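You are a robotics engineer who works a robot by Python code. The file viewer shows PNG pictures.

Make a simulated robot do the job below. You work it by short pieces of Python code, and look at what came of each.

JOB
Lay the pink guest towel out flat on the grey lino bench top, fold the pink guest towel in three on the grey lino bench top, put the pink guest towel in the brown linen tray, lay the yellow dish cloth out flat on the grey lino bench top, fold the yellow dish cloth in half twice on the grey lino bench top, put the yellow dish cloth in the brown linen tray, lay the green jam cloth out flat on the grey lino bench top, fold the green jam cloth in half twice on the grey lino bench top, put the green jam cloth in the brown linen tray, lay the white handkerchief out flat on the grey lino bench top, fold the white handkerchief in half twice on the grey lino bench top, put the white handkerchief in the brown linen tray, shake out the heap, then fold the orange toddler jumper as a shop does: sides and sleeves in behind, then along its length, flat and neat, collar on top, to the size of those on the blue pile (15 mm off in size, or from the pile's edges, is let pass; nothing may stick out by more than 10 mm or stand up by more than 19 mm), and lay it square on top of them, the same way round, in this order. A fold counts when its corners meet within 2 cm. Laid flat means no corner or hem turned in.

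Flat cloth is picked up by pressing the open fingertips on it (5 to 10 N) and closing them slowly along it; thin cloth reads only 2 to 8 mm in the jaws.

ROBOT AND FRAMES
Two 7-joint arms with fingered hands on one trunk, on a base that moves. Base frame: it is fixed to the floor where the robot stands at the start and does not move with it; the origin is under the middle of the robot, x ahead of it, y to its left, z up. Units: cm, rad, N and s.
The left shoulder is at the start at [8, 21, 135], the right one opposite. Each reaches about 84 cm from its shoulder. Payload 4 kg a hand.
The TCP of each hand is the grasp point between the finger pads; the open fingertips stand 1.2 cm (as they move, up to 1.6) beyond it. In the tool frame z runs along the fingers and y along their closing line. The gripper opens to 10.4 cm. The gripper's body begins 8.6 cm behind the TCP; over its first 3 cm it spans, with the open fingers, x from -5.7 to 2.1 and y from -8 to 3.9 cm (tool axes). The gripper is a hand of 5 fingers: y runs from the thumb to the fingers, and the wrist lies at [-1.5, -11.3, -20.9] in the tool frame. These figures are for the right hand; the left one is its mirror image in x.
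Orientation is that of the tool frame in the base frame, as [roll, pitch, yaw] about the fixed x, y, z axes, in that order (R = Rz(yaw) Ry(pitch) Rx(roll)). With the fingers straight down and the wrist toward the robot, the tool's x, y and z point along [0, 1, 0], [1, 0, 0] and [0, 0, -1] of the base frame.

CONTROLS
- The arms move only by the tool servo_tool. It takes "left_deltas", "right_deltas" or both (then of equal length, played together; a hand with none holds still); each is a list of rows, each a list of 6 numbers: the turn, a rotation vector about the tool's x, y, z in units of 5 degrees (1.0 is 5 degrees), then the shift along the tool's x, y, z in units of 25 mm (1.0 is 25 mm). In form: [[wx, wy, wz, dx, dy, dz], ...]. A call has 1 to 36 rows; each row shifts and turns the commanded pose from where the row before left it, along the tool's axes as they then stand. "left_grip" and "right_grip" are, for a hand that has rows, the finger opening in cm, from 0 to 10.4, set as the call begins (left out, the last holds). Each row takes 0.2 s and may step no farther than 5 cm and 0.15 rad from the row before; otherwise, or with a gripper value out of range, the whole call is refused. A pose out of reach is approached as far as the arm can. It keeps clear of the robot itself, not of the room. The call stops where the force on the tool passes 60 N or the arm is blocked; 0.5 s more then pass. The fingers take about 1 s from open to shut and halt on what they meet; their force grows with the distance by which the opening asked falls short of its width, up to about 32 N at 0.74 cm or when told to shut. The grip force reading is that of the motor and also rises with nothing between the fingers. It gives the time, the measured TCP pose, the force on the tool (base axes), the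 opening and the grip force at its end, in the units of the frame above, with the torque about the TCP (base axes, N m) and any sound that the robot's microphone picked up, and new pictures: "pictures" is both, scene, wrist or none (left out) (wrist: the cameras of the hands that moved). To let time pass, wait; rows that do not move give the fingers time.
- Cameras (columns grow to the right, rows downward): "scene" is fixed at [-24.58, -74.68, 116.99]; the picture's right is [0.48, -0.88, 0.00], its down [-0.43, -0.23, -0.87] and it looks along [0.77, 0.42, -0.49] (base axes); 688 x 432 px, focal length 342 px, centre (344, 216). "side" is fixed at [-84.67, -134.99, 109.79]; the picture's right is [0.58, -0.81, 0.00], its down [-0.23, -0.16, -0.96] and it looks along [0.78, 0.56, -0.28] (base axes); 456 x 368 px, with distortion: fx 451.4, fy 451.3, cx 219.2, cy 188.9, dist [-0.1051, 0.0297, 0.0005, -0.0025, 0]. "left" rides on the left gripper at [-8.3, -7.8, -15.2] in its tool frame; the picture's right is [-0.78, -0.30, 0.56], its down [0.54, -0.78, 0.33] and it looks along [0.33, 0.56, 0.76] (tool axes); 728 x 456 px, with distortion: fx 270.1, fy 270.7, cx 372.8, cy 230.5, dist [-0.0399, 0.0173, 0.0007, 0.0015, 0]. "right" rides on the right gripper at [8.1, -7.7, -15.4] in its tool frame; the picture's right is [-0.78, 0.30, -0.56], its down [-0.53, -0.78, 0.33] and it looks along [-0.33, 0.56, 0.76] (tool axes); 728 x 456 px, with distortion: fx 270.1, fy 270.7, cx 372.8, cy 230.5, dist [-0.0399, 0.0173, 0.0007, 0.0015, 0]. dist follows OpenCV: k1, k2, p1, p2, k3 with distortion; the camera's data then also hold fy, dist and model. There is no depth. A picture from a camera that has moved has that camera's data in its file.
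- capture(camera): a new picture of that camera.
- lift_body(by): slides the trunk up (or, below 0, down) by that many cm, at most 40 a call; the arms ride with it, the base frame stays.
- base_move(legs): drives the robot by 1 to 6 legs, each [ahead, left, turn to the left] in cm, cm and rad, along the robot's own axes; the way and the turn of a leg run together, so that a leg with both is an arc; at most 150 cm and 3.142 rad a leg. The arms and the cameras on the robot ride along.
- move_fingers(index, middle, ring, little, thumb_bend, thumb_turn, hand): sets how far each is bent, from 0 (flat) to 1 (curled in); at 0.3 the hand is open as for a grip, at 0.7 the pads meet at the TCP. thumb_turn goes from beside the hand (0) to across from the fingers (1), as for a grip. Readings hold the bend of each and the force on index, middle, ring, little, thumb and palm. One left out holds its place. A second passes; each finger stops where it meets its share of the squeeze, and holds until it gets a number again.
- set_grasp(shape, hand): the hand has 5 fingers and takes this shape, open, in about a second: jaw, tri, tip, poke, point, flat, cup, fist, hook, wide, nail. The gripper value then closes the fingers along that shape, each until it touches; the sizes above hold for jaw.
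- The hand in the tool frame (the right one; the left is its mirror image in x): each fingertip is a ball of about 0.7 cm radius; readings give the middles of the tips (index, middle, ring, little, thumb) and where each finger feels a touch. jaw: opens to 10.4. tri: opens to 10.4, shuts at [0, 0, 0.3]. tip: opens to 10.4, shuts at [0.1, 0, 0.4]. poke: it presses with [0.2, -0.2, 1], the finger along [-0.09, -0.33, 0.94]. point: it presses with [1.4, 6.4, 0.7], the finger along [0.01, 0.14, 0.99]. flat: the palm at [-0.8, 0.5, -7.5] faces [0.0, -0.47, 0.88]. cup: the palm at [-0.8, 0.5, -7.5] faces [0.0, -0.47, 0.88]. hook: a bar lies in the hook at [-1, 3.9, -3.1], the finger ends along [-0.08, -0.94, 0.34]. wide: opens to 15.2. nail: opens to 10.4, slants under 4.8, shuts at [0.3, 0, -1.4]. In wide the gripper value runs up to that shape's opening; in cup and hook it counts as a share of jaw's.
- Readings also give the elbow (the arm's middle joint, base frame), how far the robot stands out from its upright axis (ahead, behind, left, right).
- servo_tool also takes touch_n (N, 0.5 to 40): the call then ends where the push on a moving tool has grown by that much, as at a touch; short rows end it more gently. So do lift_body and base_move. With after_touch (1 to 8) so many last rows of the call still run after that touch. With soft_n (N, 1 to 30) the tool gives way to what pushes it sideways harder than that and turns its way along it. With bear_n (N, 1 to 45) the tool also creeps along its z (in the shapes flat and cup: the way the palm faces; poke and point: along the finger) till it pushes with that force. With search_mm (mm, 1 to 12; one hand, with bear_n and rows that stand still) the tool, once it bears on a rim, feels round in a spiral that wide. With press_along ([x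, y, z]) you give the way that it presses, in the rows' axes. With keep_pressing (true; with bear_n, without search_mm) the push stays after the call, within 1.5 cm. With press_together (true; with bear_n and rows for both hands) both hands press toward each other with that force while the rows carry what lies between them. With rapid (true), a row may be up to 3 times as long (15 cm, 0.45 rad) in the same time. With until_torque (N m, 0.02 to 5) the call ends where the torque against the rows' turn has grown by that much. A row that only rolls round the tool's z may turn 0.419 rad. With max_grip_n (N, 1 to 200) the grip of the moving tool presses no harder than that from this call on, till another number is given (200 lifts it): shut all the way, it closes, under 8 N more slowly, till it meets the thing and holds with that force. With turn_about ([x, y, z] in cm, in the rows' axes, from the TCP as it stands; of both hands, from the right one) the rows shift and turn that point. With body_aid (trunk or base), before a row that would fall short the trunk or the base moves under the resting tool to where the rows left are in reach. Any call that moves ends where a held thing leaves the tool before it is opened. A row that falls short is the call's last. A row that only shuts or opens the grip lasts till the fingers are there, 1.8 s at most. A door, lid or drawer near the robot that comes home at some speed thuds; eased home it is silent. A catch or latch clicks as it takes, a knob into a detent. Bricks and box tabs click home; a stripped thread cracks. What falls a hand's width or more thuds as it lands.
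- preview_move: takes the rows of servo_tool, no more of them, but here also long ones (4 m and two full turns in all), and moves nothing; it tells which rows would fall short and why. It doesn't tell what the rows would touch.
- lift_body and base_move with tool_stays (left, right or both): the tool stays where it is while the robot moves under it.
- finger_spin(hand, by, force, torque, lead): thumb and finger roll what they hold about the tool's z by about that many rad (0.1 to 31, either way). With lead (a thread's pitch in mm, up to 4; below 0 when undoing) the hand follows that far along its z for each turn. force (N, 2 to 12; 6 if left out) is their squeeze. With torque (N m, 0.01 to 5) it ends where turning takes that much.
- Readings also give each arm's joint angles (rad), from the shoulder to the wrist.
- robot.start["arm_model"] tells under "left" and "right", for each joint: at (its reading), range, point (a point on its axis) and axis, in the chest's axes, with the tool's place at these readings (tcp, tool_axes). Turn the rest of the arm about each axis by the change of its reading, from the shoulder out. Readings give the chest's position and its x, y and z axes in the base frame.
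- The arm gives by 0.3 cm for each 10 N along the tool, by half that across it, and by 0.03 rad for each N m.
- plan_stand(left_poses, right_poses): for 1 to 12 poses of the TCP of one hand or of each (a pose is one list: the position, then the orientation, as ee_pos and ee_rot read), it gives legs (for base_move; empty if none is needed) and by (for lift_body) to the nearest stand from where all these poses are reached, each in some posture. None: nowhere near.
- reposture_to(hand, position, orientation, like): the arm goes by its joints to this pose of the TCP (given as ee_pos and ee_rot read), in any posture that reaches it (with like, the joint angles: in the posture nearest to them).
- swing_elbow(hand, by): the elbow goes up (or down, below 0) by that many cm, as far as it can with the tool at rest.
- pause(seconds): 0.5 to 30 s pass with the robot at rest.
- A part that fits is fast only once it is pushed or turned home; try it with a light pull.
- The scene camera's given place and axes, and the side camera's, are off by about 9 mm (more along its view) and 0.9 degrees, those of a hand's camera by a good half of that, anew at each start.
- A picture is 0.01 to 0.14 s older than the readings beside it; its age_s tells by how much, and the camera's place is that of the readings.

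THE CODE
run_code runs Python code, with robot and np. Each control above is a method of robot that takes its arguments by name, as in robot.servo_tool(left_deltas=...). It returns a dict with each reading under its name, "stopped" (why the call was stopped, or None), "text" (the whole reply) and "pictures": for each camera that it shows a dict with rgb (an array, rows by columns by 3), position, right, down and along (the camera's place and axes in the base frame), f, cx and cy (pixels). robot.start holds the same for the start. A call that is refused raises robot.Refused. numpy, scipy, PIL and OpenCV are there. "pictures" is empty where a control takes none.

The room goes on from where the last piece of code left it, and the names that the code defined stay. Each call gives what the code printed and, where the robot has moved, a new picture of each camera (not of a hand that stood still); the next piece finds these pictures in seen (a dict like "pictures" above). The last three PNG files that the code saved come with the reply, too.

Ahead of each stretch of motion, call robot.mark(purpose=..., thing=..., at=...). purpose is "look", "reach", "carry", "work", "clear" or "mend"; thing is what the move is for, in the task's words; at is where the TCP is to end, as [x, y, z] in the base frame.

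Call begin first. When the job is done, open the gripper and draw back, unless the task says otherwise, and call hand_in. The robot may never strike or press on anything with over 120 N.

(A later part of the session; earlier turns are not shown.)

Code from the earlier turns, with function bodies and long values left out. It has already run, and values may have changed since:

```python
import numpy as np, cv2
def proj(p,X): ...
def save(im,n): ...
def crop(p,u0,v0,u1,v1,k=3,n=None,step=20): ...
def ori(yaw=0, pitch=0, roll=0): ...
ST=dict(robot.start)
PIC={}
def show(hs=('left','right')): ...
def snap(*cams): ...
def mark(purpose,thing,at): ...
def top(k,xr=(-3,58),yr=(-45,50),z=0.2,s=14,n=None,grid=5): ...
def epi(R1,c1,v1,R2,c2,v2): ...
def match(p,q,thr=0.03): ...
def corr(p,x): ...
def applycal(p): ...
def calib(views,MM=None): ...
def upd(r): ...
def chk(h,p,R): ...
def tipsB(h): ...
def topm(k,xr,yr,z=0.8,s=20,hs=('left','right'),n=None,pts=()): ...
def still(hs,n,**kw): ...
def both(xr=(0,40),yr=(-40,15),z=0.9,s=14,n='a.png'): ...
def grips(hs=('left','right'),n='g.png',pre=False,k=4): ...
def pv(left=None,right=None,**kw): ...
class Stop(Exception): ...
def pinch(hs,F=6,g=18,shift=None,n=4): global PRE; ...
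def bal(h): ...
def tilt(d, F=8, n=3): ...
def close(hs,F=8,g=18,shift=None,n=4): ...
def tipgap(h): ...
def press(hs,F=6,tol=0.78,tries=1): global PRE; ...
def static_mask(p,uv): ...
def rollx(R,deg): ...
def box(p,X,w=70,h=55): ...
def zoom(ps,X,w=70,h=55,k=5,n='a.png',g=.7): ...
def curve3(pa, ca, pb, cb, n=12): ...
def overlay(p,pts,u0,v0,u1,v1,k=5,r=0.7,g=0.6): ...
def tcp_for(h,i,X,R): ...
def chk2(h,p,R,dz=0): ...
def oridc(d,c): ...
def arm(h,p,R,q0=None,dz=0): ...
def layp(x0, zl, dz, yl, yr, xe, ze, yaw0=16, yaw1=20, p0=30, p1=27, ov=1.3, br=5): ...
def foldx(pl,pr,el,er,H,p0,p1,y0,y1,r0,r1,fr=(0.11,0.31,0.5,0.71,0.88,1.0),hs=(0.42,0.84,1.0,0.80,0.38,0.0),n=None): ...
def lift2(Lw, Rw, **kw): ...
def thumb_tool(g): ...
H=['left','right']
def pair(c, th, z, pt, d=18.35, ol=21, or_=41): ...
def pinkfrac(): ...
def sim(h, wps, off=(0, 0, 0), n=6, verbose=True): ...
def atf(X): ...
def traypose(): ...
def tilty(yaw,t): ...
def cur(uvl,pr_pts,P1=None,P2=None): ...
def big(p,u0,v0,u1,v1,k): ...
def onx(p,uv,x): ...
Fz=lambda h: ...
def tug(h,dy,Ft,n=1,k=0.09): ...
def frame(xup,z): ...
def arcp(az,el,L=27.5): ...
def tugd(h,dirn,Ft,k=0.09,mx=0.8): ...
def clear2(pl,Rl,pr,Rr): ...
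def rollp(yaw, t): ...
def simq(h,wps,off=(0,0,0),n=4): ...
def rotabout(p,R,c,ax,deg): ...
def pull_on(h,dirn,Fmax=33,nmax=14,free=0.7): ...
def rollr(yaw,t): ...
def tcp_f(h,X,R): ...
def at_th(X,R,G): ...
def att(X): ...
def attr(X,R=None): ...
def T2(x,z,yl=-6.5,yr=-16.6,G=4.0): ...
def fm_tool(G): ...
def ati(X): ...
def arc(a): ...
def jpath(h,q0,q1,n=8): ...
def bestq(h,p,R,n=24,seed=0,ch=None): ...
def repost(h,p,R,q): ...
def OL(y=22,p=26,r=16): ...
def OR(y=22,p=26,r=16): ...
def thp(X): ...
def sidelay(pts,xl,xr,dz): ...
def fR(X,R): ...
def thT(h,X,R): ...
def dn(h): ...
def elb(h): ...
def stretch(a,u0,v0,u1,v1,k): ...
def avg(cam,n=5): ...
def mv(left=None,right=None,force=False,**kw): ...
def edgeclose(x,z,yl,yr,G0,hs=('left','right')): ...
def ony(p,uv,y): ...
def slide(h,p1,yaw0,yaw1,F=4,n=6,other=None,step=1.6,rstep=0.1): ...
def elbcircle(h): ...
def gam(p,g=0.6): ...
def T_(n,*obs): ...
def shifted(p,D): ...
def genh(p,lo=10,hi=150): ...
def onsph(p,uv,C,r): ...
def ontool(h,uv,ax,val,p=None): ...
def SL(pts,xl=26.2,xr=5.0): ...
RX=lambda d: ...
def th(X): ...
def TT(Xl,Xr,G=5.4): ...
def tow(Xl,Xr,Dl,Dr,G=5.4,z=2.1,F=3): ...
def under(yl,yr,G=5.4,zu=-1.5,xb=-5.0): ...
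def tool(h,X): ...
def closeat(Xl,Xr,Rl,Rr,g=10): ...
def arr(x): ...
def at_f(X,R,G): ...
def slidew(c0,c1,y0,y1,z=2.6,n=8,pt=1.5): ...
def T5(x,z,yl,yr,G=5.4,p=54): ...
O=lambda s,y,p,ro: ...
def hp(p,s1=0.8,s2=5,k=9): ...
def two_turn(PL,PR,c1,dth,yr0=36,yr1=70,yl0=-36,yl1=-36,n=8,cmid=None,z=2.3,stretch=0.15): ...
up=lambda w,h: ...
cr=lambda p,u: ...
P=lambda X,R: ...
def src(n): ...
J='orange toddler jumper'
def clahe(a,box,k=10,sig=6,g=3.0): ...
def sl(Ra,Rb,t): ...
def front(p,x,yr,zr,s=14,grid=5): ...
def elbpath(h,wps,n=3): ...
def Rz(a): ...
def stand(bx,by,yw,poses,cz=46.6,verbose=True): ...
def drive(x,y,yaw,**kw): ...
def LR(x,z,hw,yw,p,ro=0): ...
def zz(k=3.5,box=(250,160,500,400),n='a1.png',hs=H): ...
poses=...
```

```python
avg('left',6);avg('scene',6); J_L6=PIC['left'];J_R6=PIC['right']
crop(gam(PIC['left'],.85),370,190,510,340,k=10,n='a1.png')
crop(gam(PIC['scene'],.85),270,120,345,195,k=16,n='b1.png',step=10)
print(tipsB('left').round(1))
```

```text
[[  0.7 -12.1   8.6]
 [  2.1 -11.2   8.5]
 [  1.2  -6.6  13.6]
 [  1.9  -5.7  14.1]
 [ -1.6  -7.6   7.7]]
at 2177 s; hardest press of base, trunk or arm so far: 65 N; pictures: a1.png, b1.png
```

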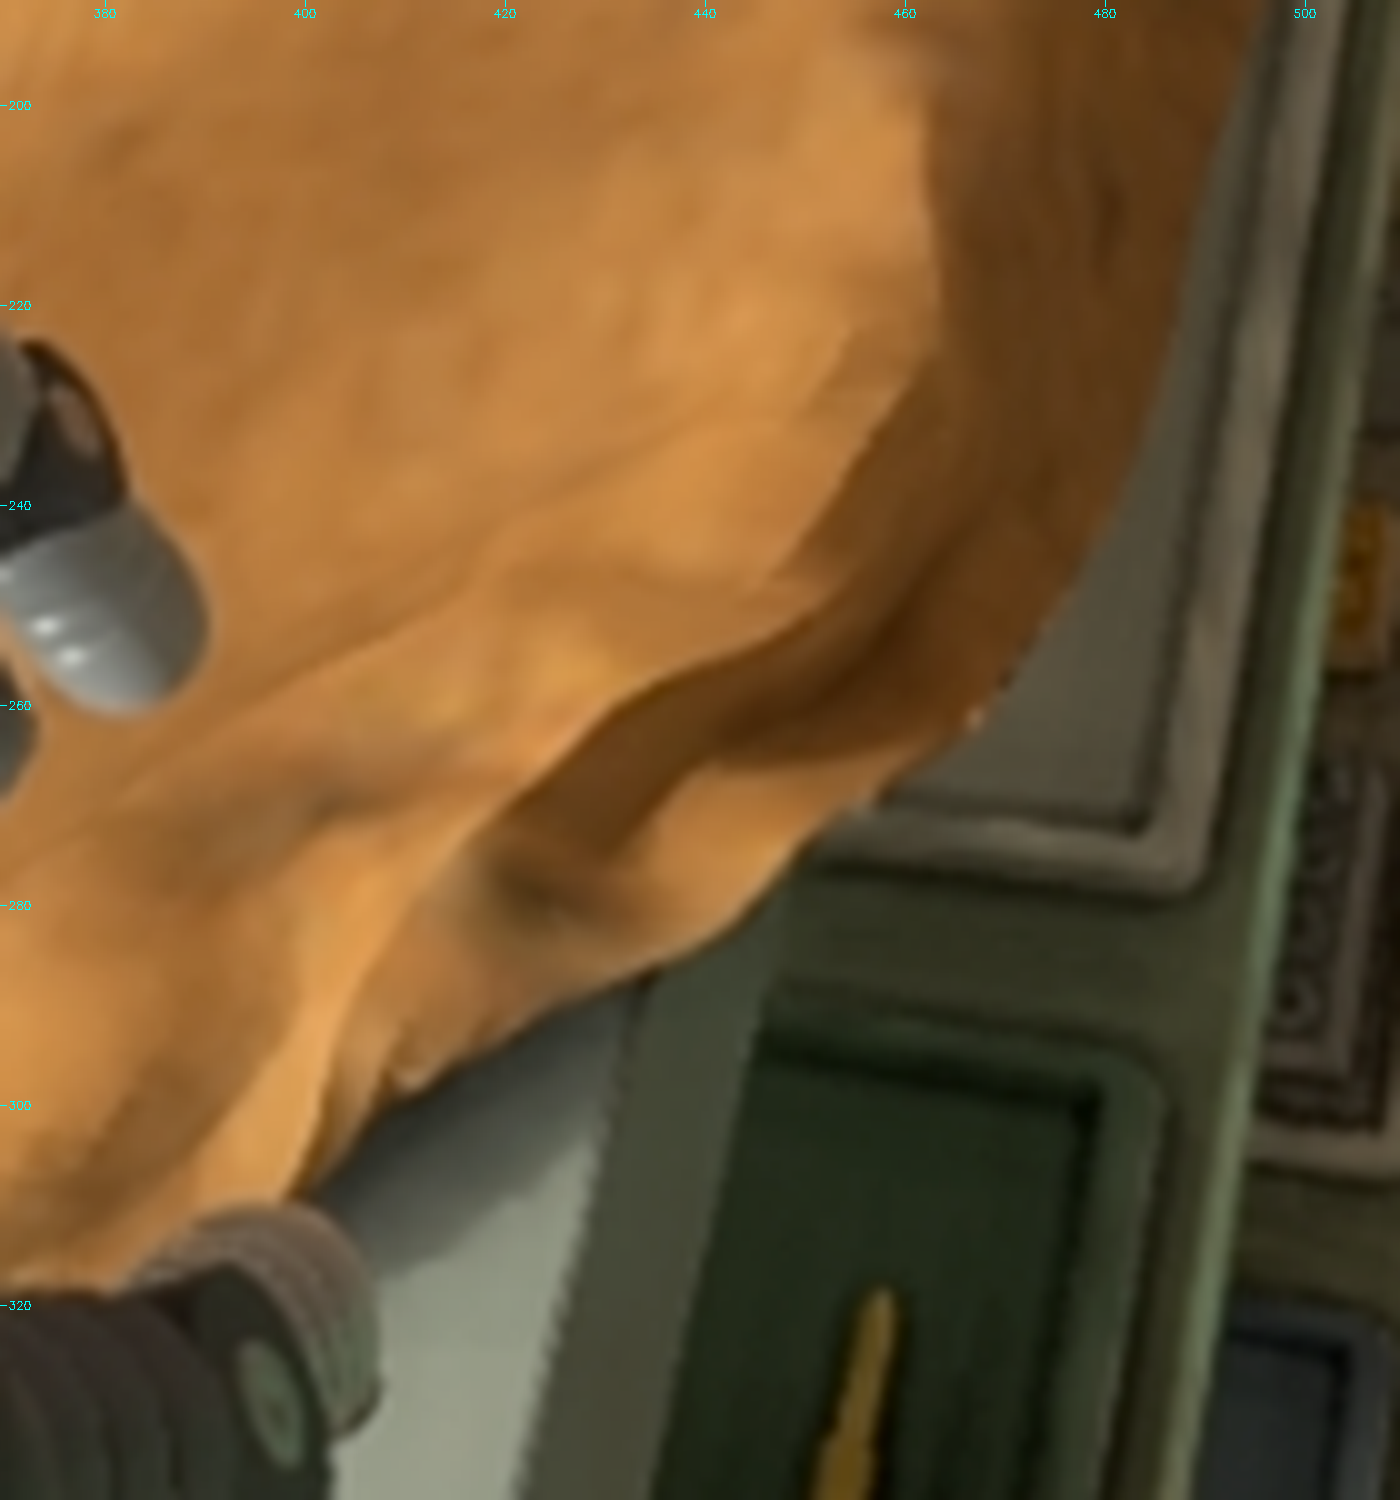

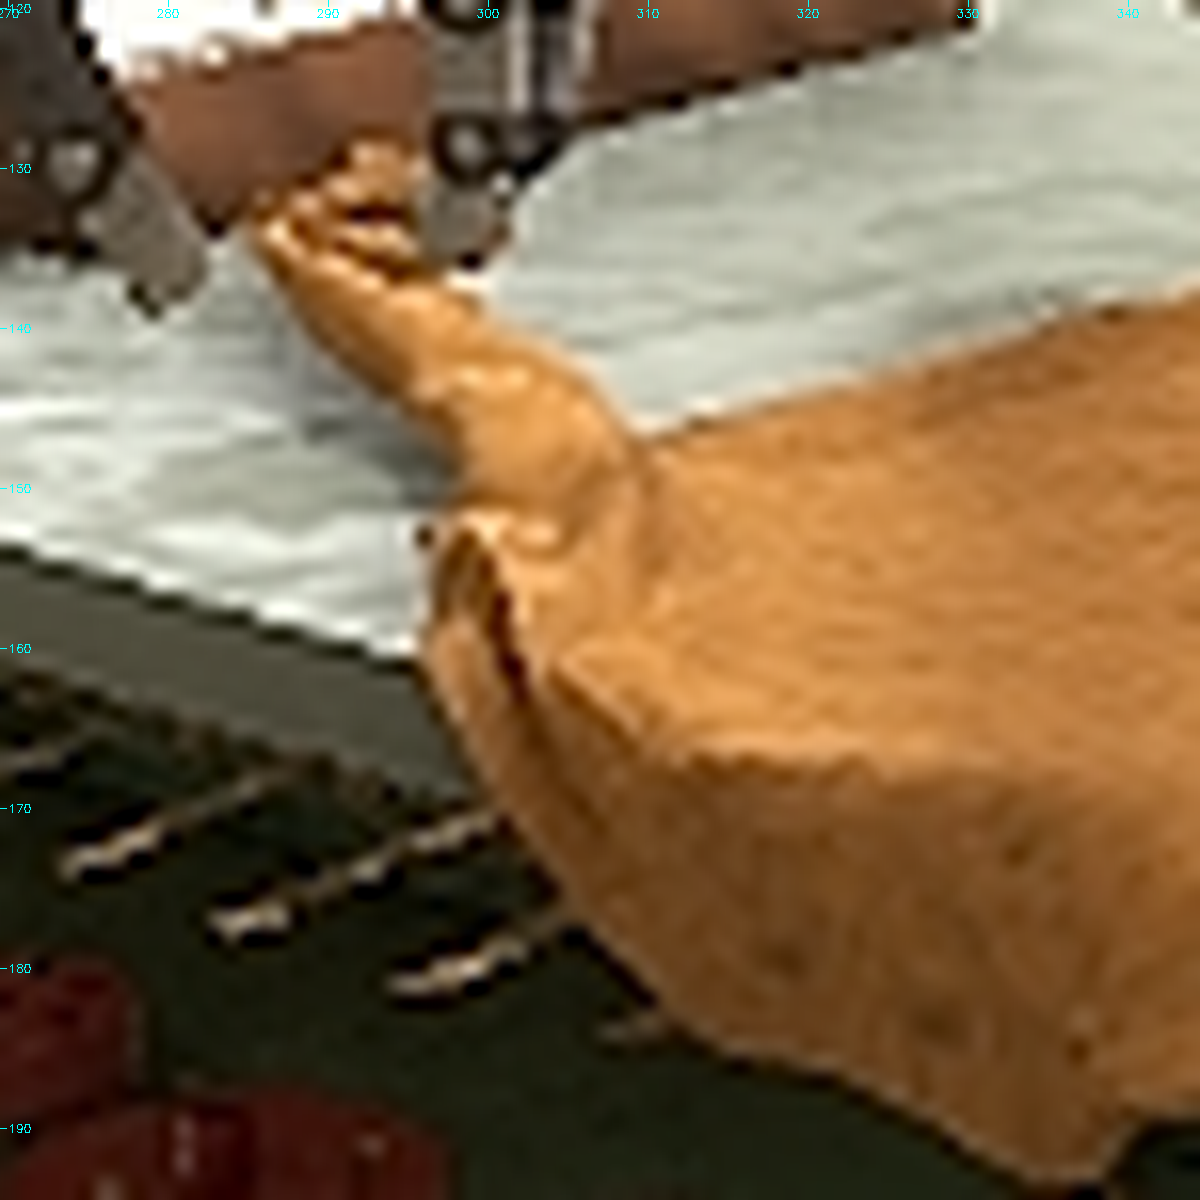

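```python
RA,RB_=ori(-53,18,-3),ori(86,0,0)
mv(left=[([0.6,-11.0,5],RA),([0.9,-11.3,2.85],RA)],right=[([27.8,-9.9,5],RB_),([27.8,-9.9,2.6],RB_)],step=2)
press(['right'],F=3.5)
show()
for h in H: print(tipsB(h).round(1)[[0,1,4]].tolist())
snap('left');zz()
```

```text
bal {'right': (4.4, -1.2, -0.43)}
bal {'right': (3.4, -1.06, -0.57)}
right pressed [27.74 -9.8   2.27] [85.9, -1.0, 0.1]
left p [  0.93 -11.25   3.03] ypr [-52.6  18.   -3.3] F [-0.9  0.1  1.9] gap 3.7 gf 0.0 ff [0.0, 0.0, 0.0, 0.1, 1.3, 0.0] elb [-36.  -4.  17.]
right p [27.74 -9.8   2.27] ypr [85.9 -1.   0.1] F [-0.7 -0.   3.4] gap 3.72 gf 0.1 ff [0.0, 0.0, 0.1, 0.0, 0.1, 0.0] elb [  3. -35.  28.]
[[1.7, -13.7, 3.5], [3.1, -12.8, 3.4], [-0.5, -9.4, 1.9]]
[[27.1, -7.0, 1.9], [28.7, -7.2, 1.9], [27.5, -12.6, 1.9]]
at 2181 s; hardest press of base, trunk or arm so far: 65 N; pictures: scene, right, left, side, a1.png
```

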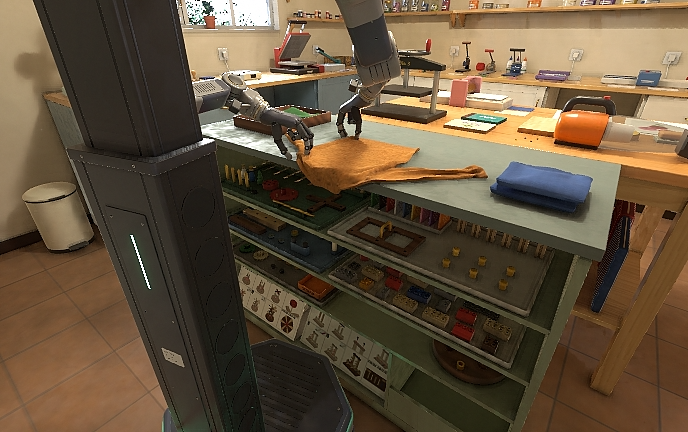

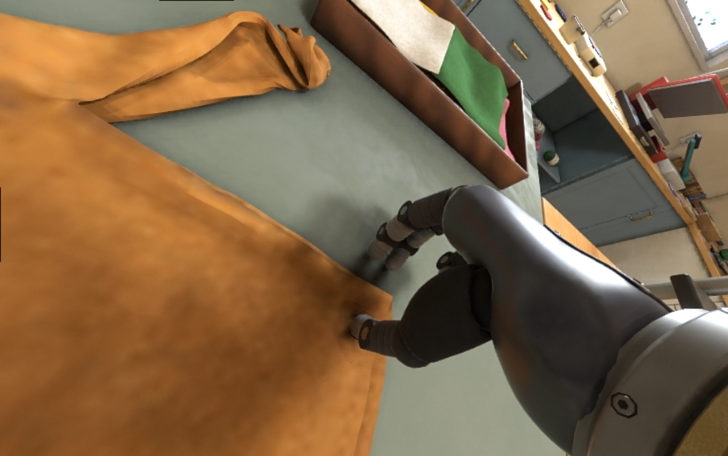

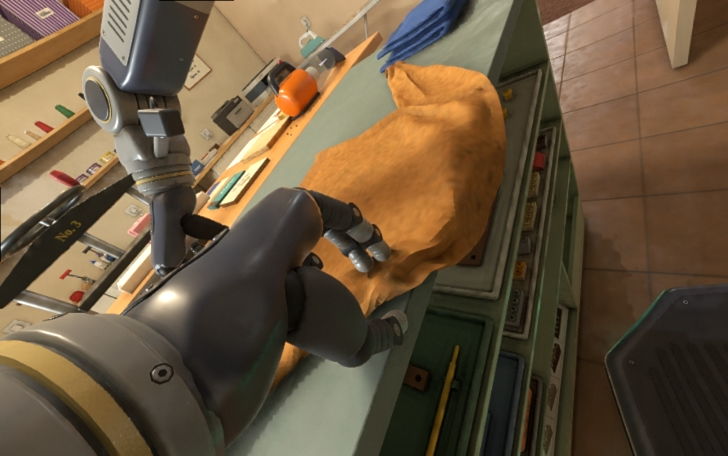

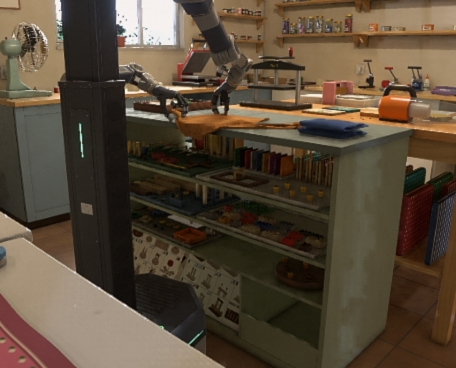

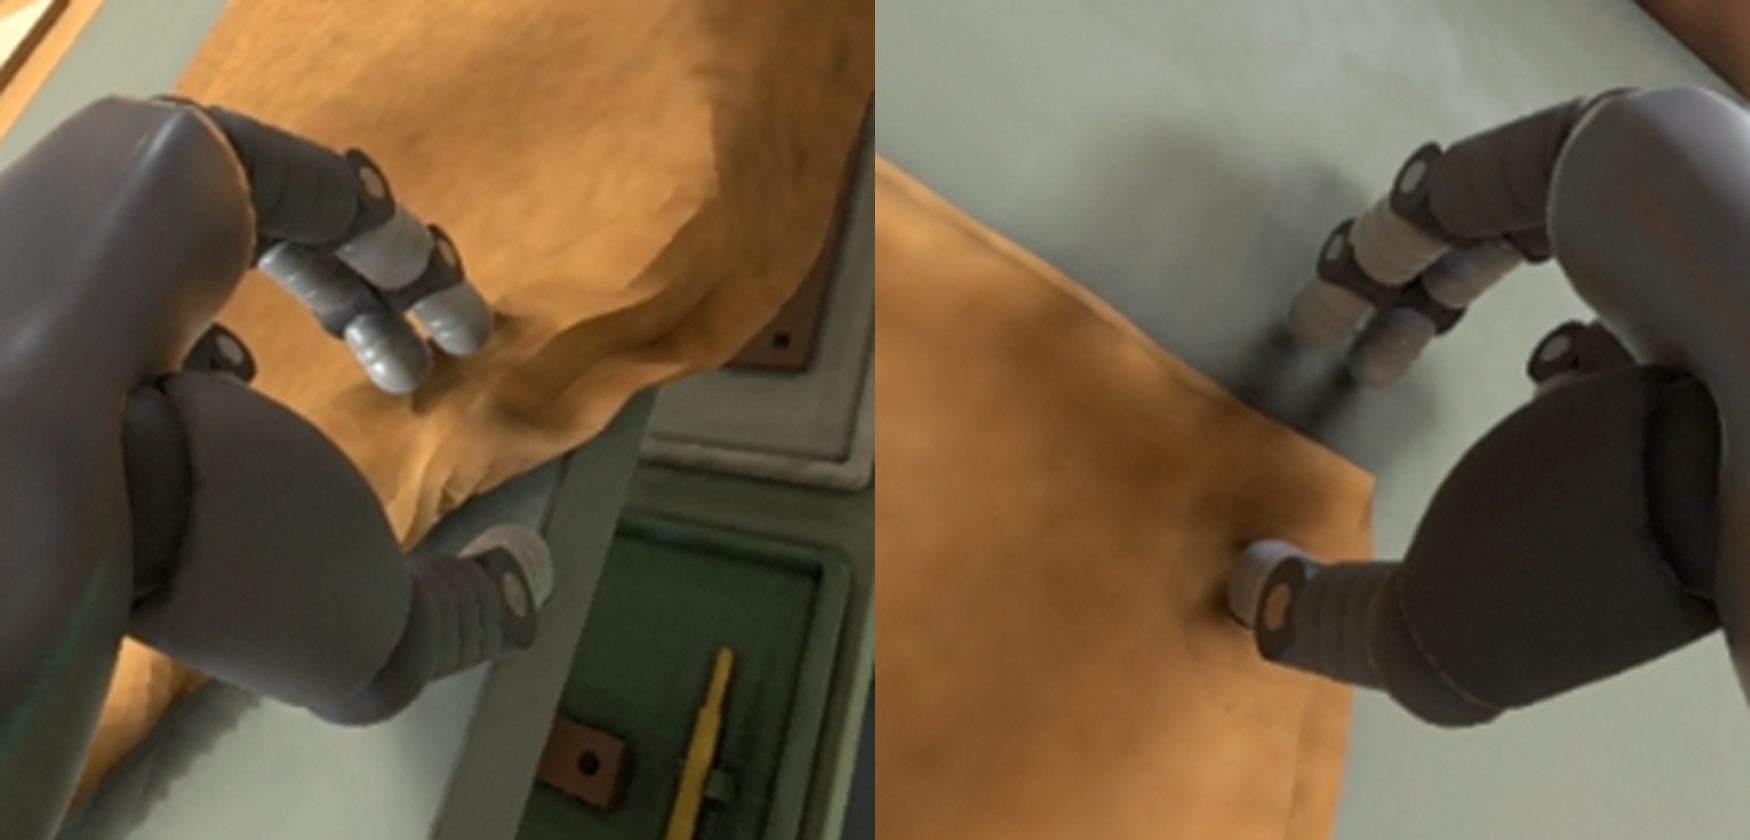

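```python
mv(left=[([1.2,-11.4,2.35],RA)],lg=0,max_grip_n=11,step=0.15,hold=5,ease=False)
close(['right'],F=3.5,g=11,shift={'right':[-0.1,-1.8]},n=5)
still(H,2,max_grip_n=11); show(); print({h:tipgap(h) for h in H})
snap('left','right'); zz()
```

```text
right mid ([1.33, 1.45], (5.9, -1.31, 0.62)) dt 1.5 now [ 27.5  -11.57   2.31] tipgap [1.14, 1.44] gap 0.0 F [-0.9, 0.9, 5.0]
left p [  1.2  -11.36   2.6 ] ypr [-53.2  18.1  -2.6] F [-2.3  1.9  8.9] gap 0.01 gf 11.0 ff [0.1, 0.0, 0.0, 0.0, 7.2, 0.0] elb [-36.  -4.  17.]
right p [ 27.5  -11.58   2.31] ypr [85.9 -0.9  0.1] F [-0.9  0.5  4. ] gap 0.0 gf 10.9 ff [0.0, 0.1, 0.0, 0.1, 0.0, 0.0] elb [  2. -37.  27.]
{'left': [1.2, 1.37], 'right': [1.14, 1.44]}
at 2187 s; hardest press of base, trunk or arm so far: 65 N; pictures: scene, right, left, side, a1.png
```

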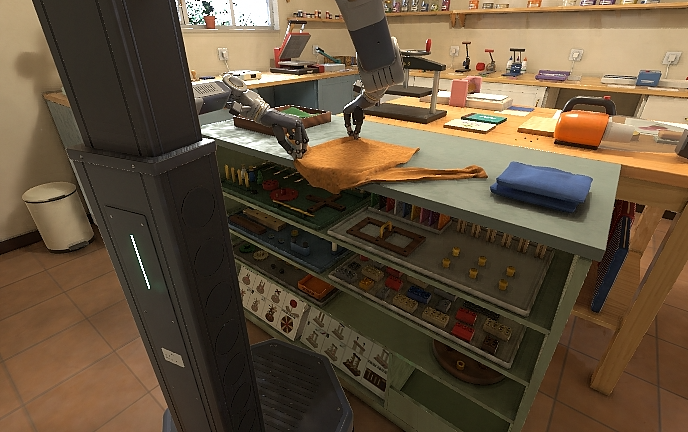

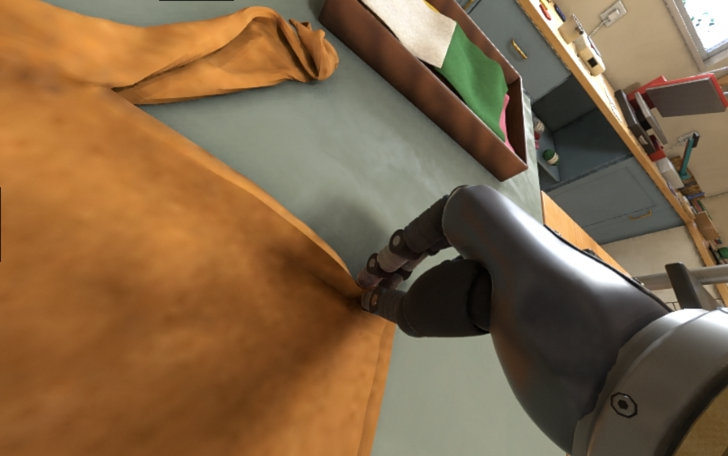

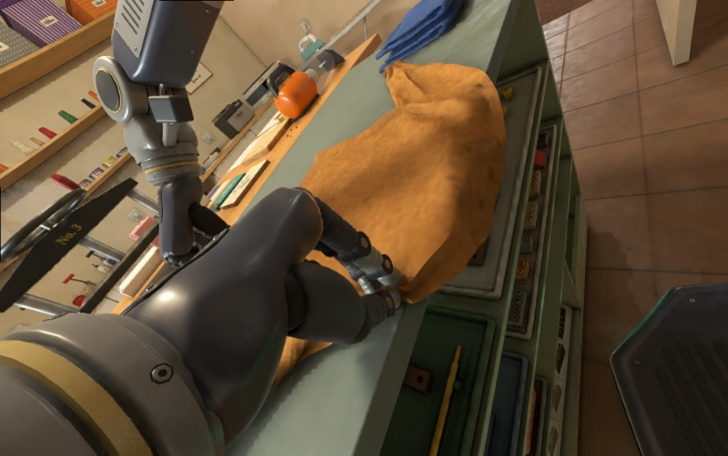

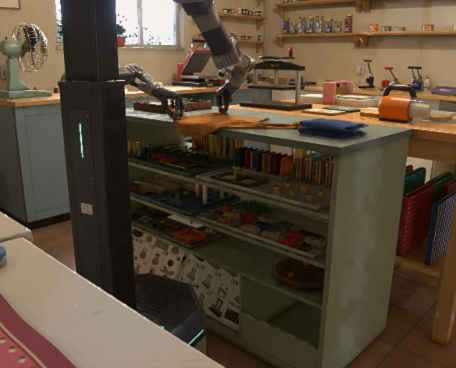

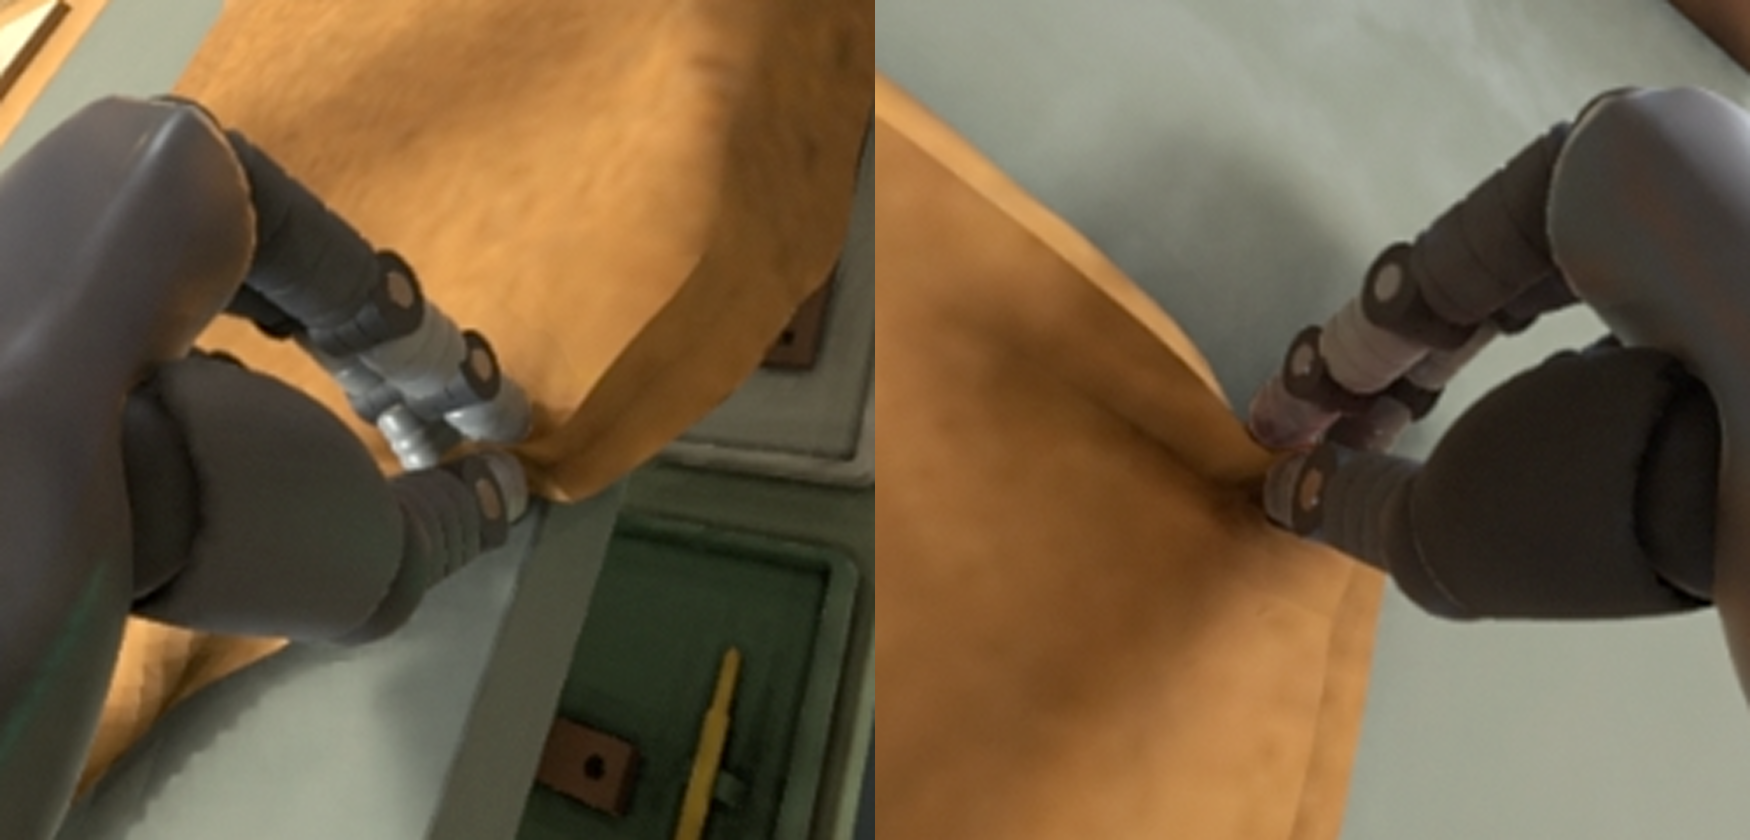

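```python
mark('work',J,[-1,-10,5])
mv(left=[([0.8,-11.0,3.8],RA),([-1.2,-9.9,5.2],ori(-50,18,-3))],right=[([27.6,-11.4,3.3],RB_),([27.8,-11.3,4.6],RB_)],step=1.2)
avg('left',3);avg('right',3);avg('scene',3);show(); print({h:tipgap(h) for h in H})
save(np.hstack([top(c,(-8,36),(-42,12),z=1.0,s=18) for c in('left','right')]),'a1.png')
crop(gam(PIC['scene'],.85),260,105,440,205,k=10,n='b1.png')
```

```text
left p [-1.19 -9.77  5.07] ypr [-50.   18.2  -3.1] F [ 2.8 -0.1  0. ] gap 0.01 gf 11.2 ff [0.0, 0.0, 0.0, 0.0, 0.0, 0.0] elb [-39.  -4.  17.]
right p [ 27.9  -11.37   4.55] ypr [85.9 -0.1  0. ] F [-2.9  0.3 -0.1] gap 0.0 gf 10.4 ff [0.0, 0.0, 0.1, 0.0, 0.1, 0.0] elb [  2. -37.  27.]
{'left': [1.2, 1.37], 'right': [1.14, 1.44]}
at 2189 s; hardest press of base, trunk or arm so far: 65 N; pictures: scene, right, left, side, a1.png, b1.png
```

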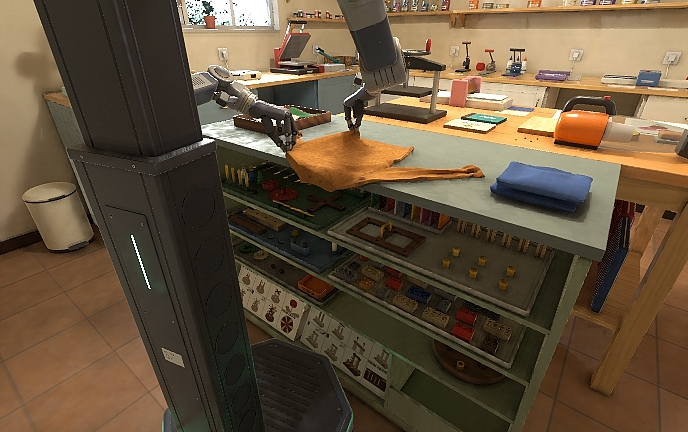

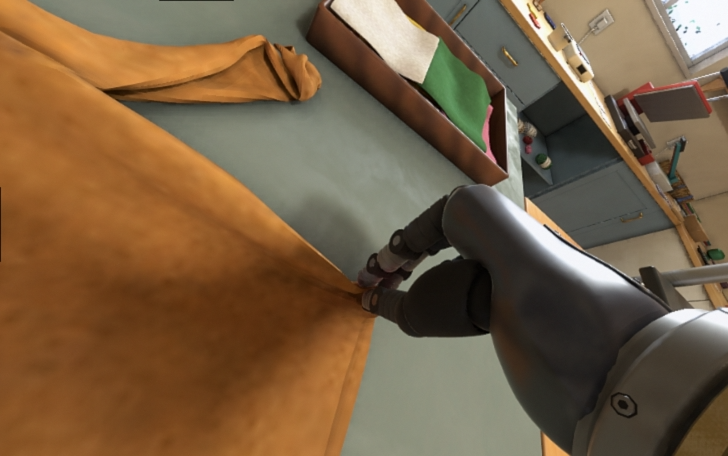

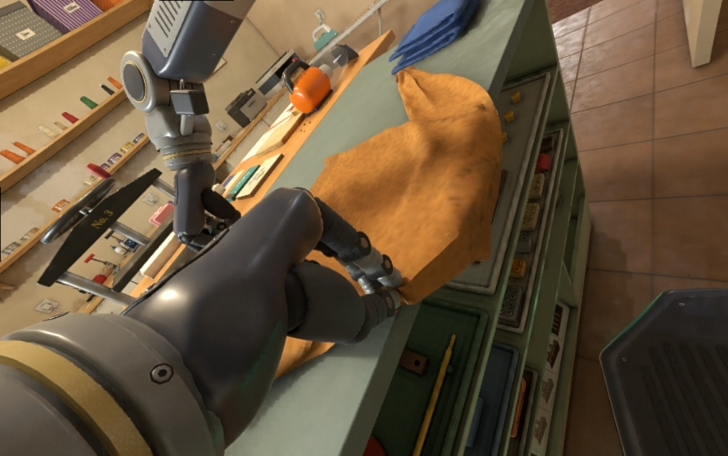

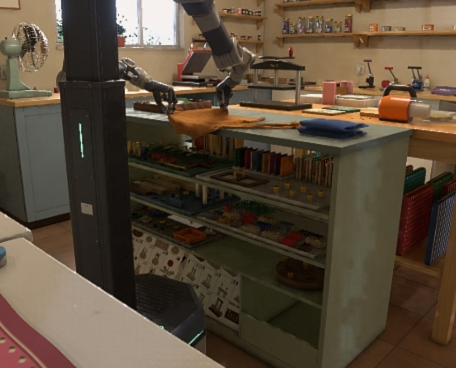

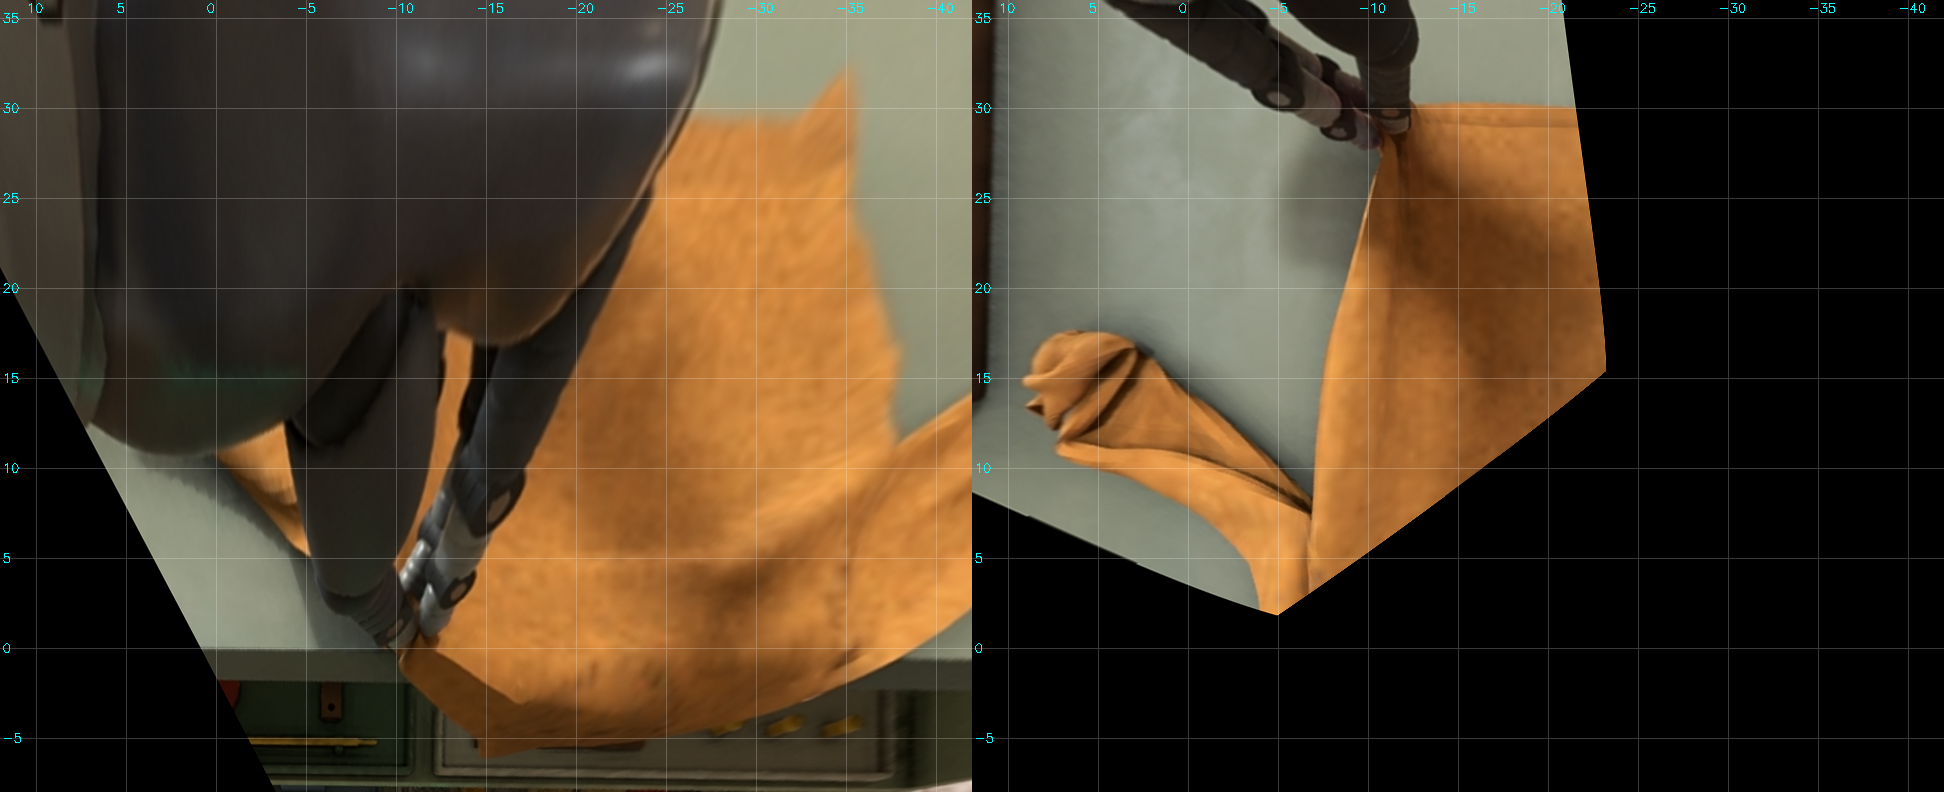

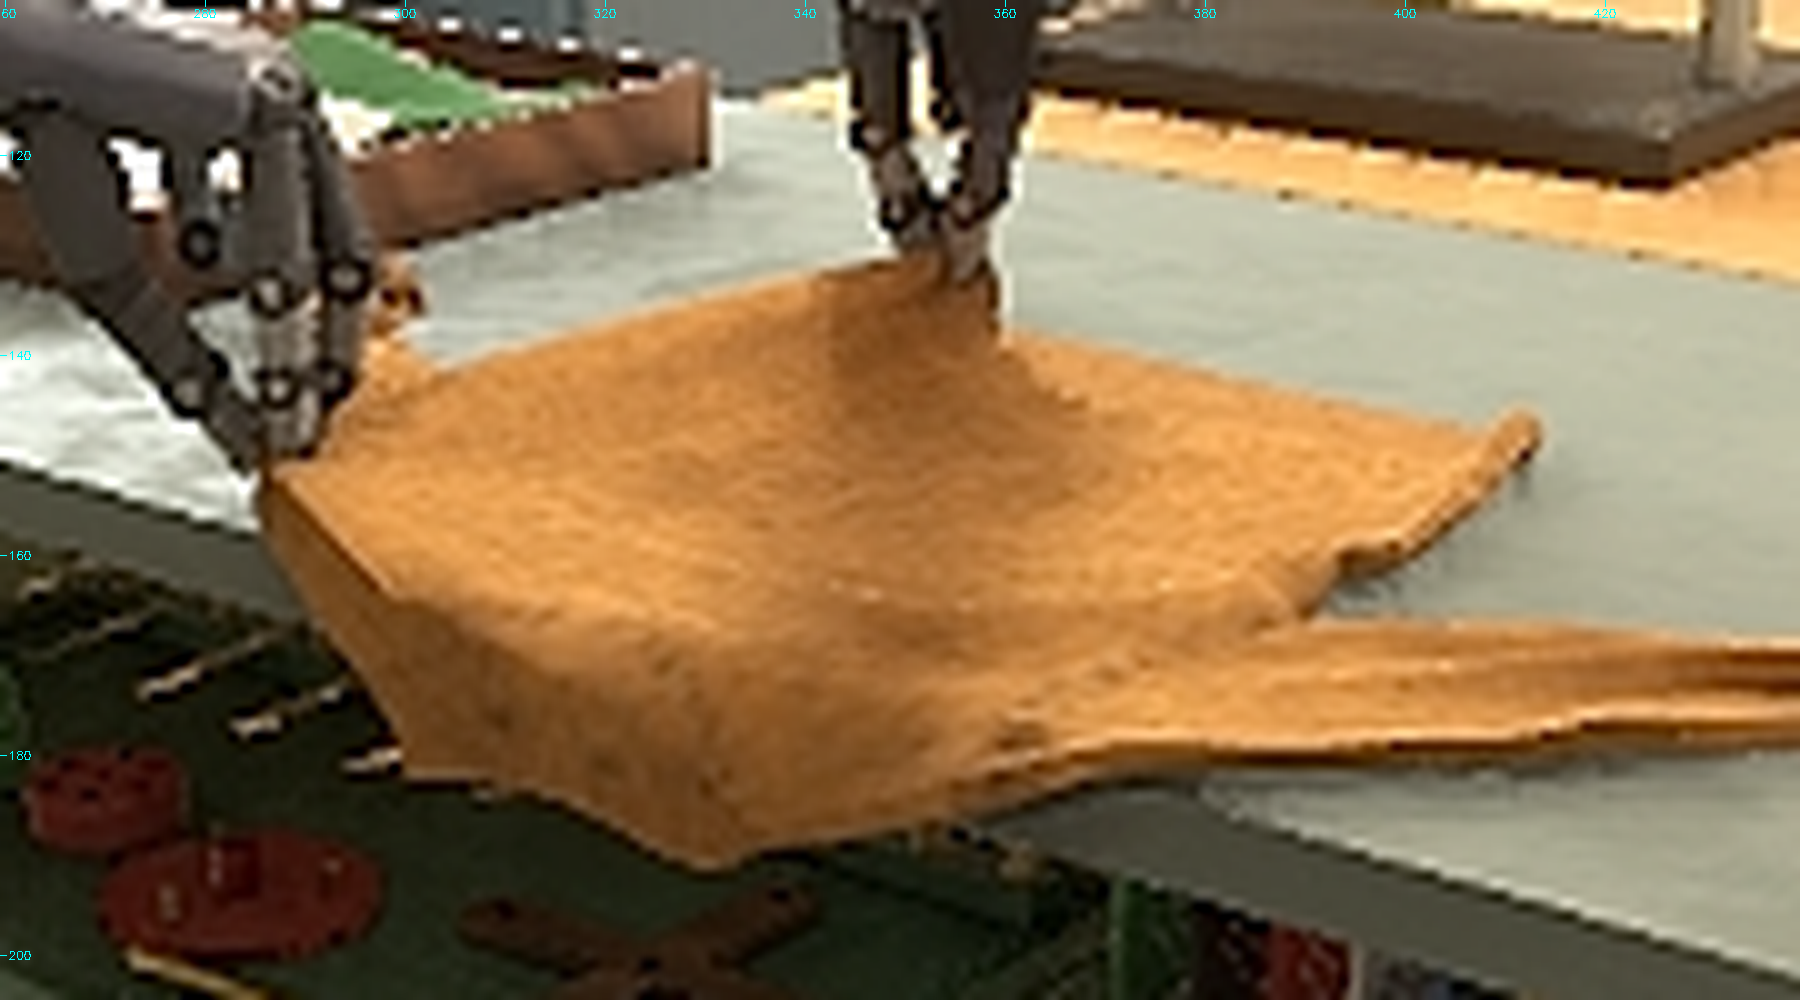

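```python
avg('side',6);avg('scene',6);avg('left',6)
pl,ps,pd=PIC['left'],PIC['scene'],PIC['side']
crop(gam(pl,.7),385,55,515,315,k=6,n='a1.png'); crop(gam(pd,.7),160,100,280,150,k=12,n='b1.png',step=10)
T_('collarL',(pl,(489,260)),(ps,(300,182)))
print('tcp in scene',proj(ps,tipsB('left')[4]),proj(ps,tipsB('right')[4]))
for x in(-3,-4,-5): print(x,onx(ps,(300,182),x).round(1),onx(ps,(331,191.5),x).round(1))
T_('hemB',(pl,(329,154)),(ps,(413,146)))
```

```text
collarL [ -4.3 -17.   -3.8] [0.32, 0.32]
tcp in scene [284.12111838 143.47244379] [356.40979108 124.87354572]
-3 [ -3.  -15.4  -4.9] [ -3.  -26.4  -4.7]
-4 [ -4.  -16.4  -4.3] [ -4.  -27.2  -4.1]
-5 [ -5.  -17.4  -3.7] [ -5.  -28.   -3.5]
hemB [ 27.3 -33.6   1.8] [0.6, 0.6]
at 2189 s; hardest press of base, trunk or arm so far: 65 N; pictures: a1.png, b1.png
```

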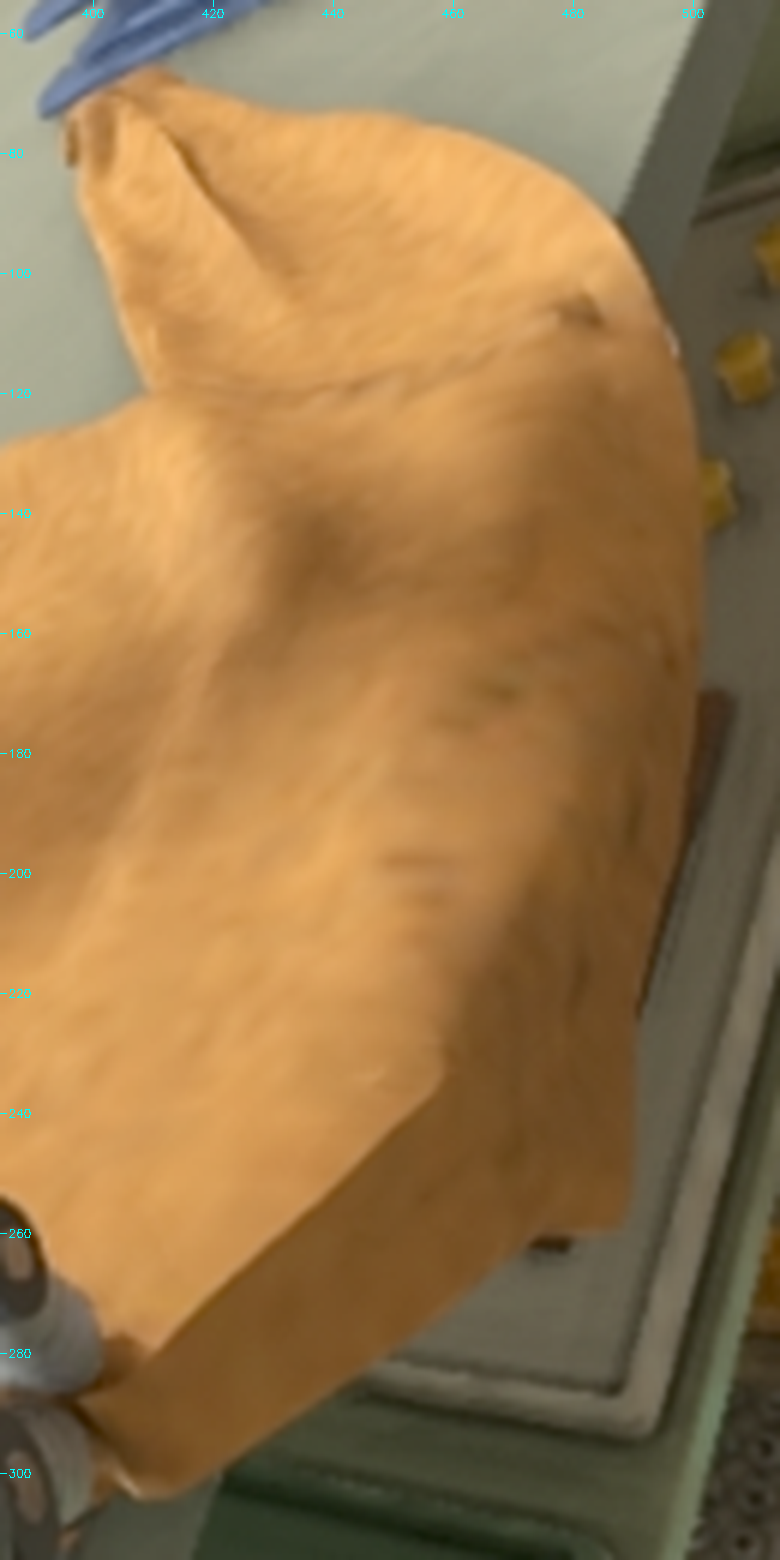

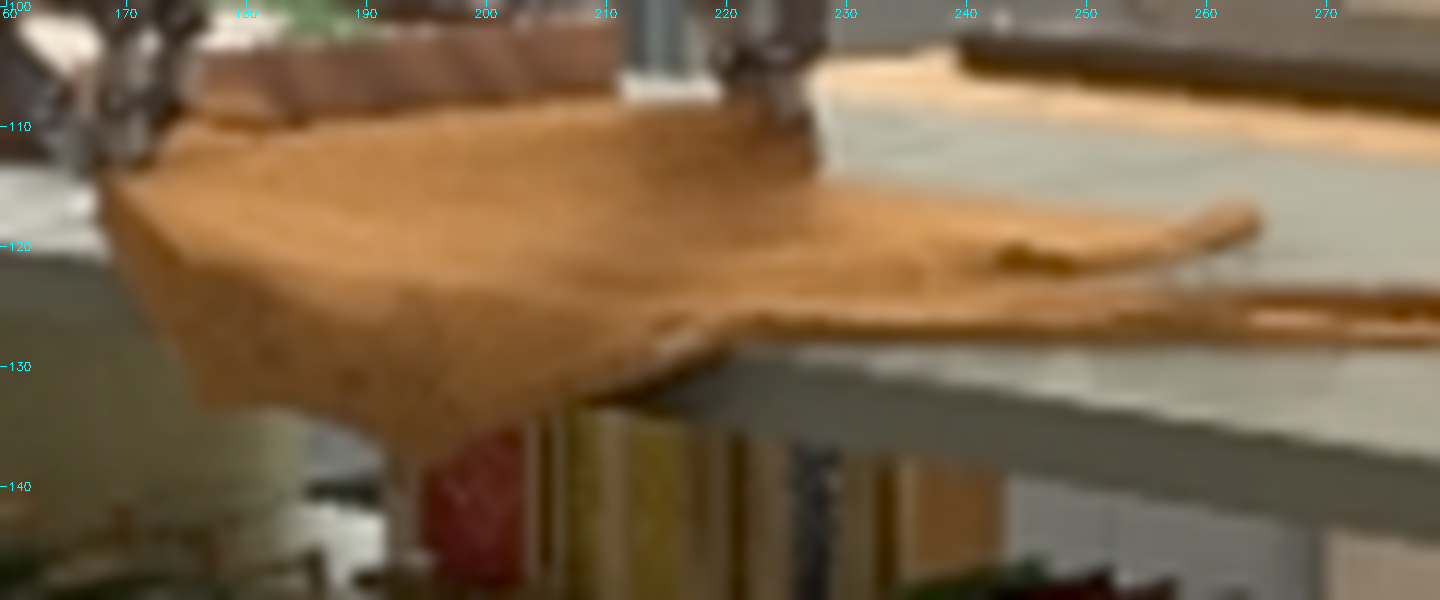

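```python
mark('work',J,[-0.8,-17.7,4.2])
RA=ori(-55,14,-3)
mv(left=[([-1.0,-11.6,6.3],ori(-52,17,-3)),([-0.9,-14.6,6.6],ori(-54,15,-3)),([-0.8,-17.7,4.3],RA)],right=[([27.8,-12.3,4.7],RB_),([27.8,-14.0,4.7],RB_),([27.8,-15.7,3.8],RB_)],step=1.0)
avg('left',3);avg('right',3);avg('scene',4);avg('side',4);show()
save(np.hstack([top(c,(-8,36),(-42,12),z=1.2,s=18) for c in('left','right')]),'a1.png')
crop(gam(PIC['scene'],.85),260,105,440,205,k=10,n='b1.png'); crop(gam(PIC['side'],.7),160,100,280,150,k=12,n='c1.png',step=10)
```

```text
left p [ -0.66 -17.92   4.3 ] ypr [-54.9  13.4  -3.2] F [1.  0.  0.4] gap 0.01 gf 11.1 ff [0.1, 0.1, 0.0, 0.0, 0.0, 0.1] elb [-37.  -3.  17.]
right p [ 27.77 -15.71   3.74] ypr [85.9 -0.  -0.1] F [-1.5  0.4  0.3] gap 0.0 gf 11.3 ff [0.0, 0.0, 0.1, 0.1, 0.0, 0.0] elb [  1. -39.  25.]
at 2191 s; hardest press of base, trunk or arm so far: 65 N; pictures: scene, right, left, side, a1.png, b1.png, c1.png
```

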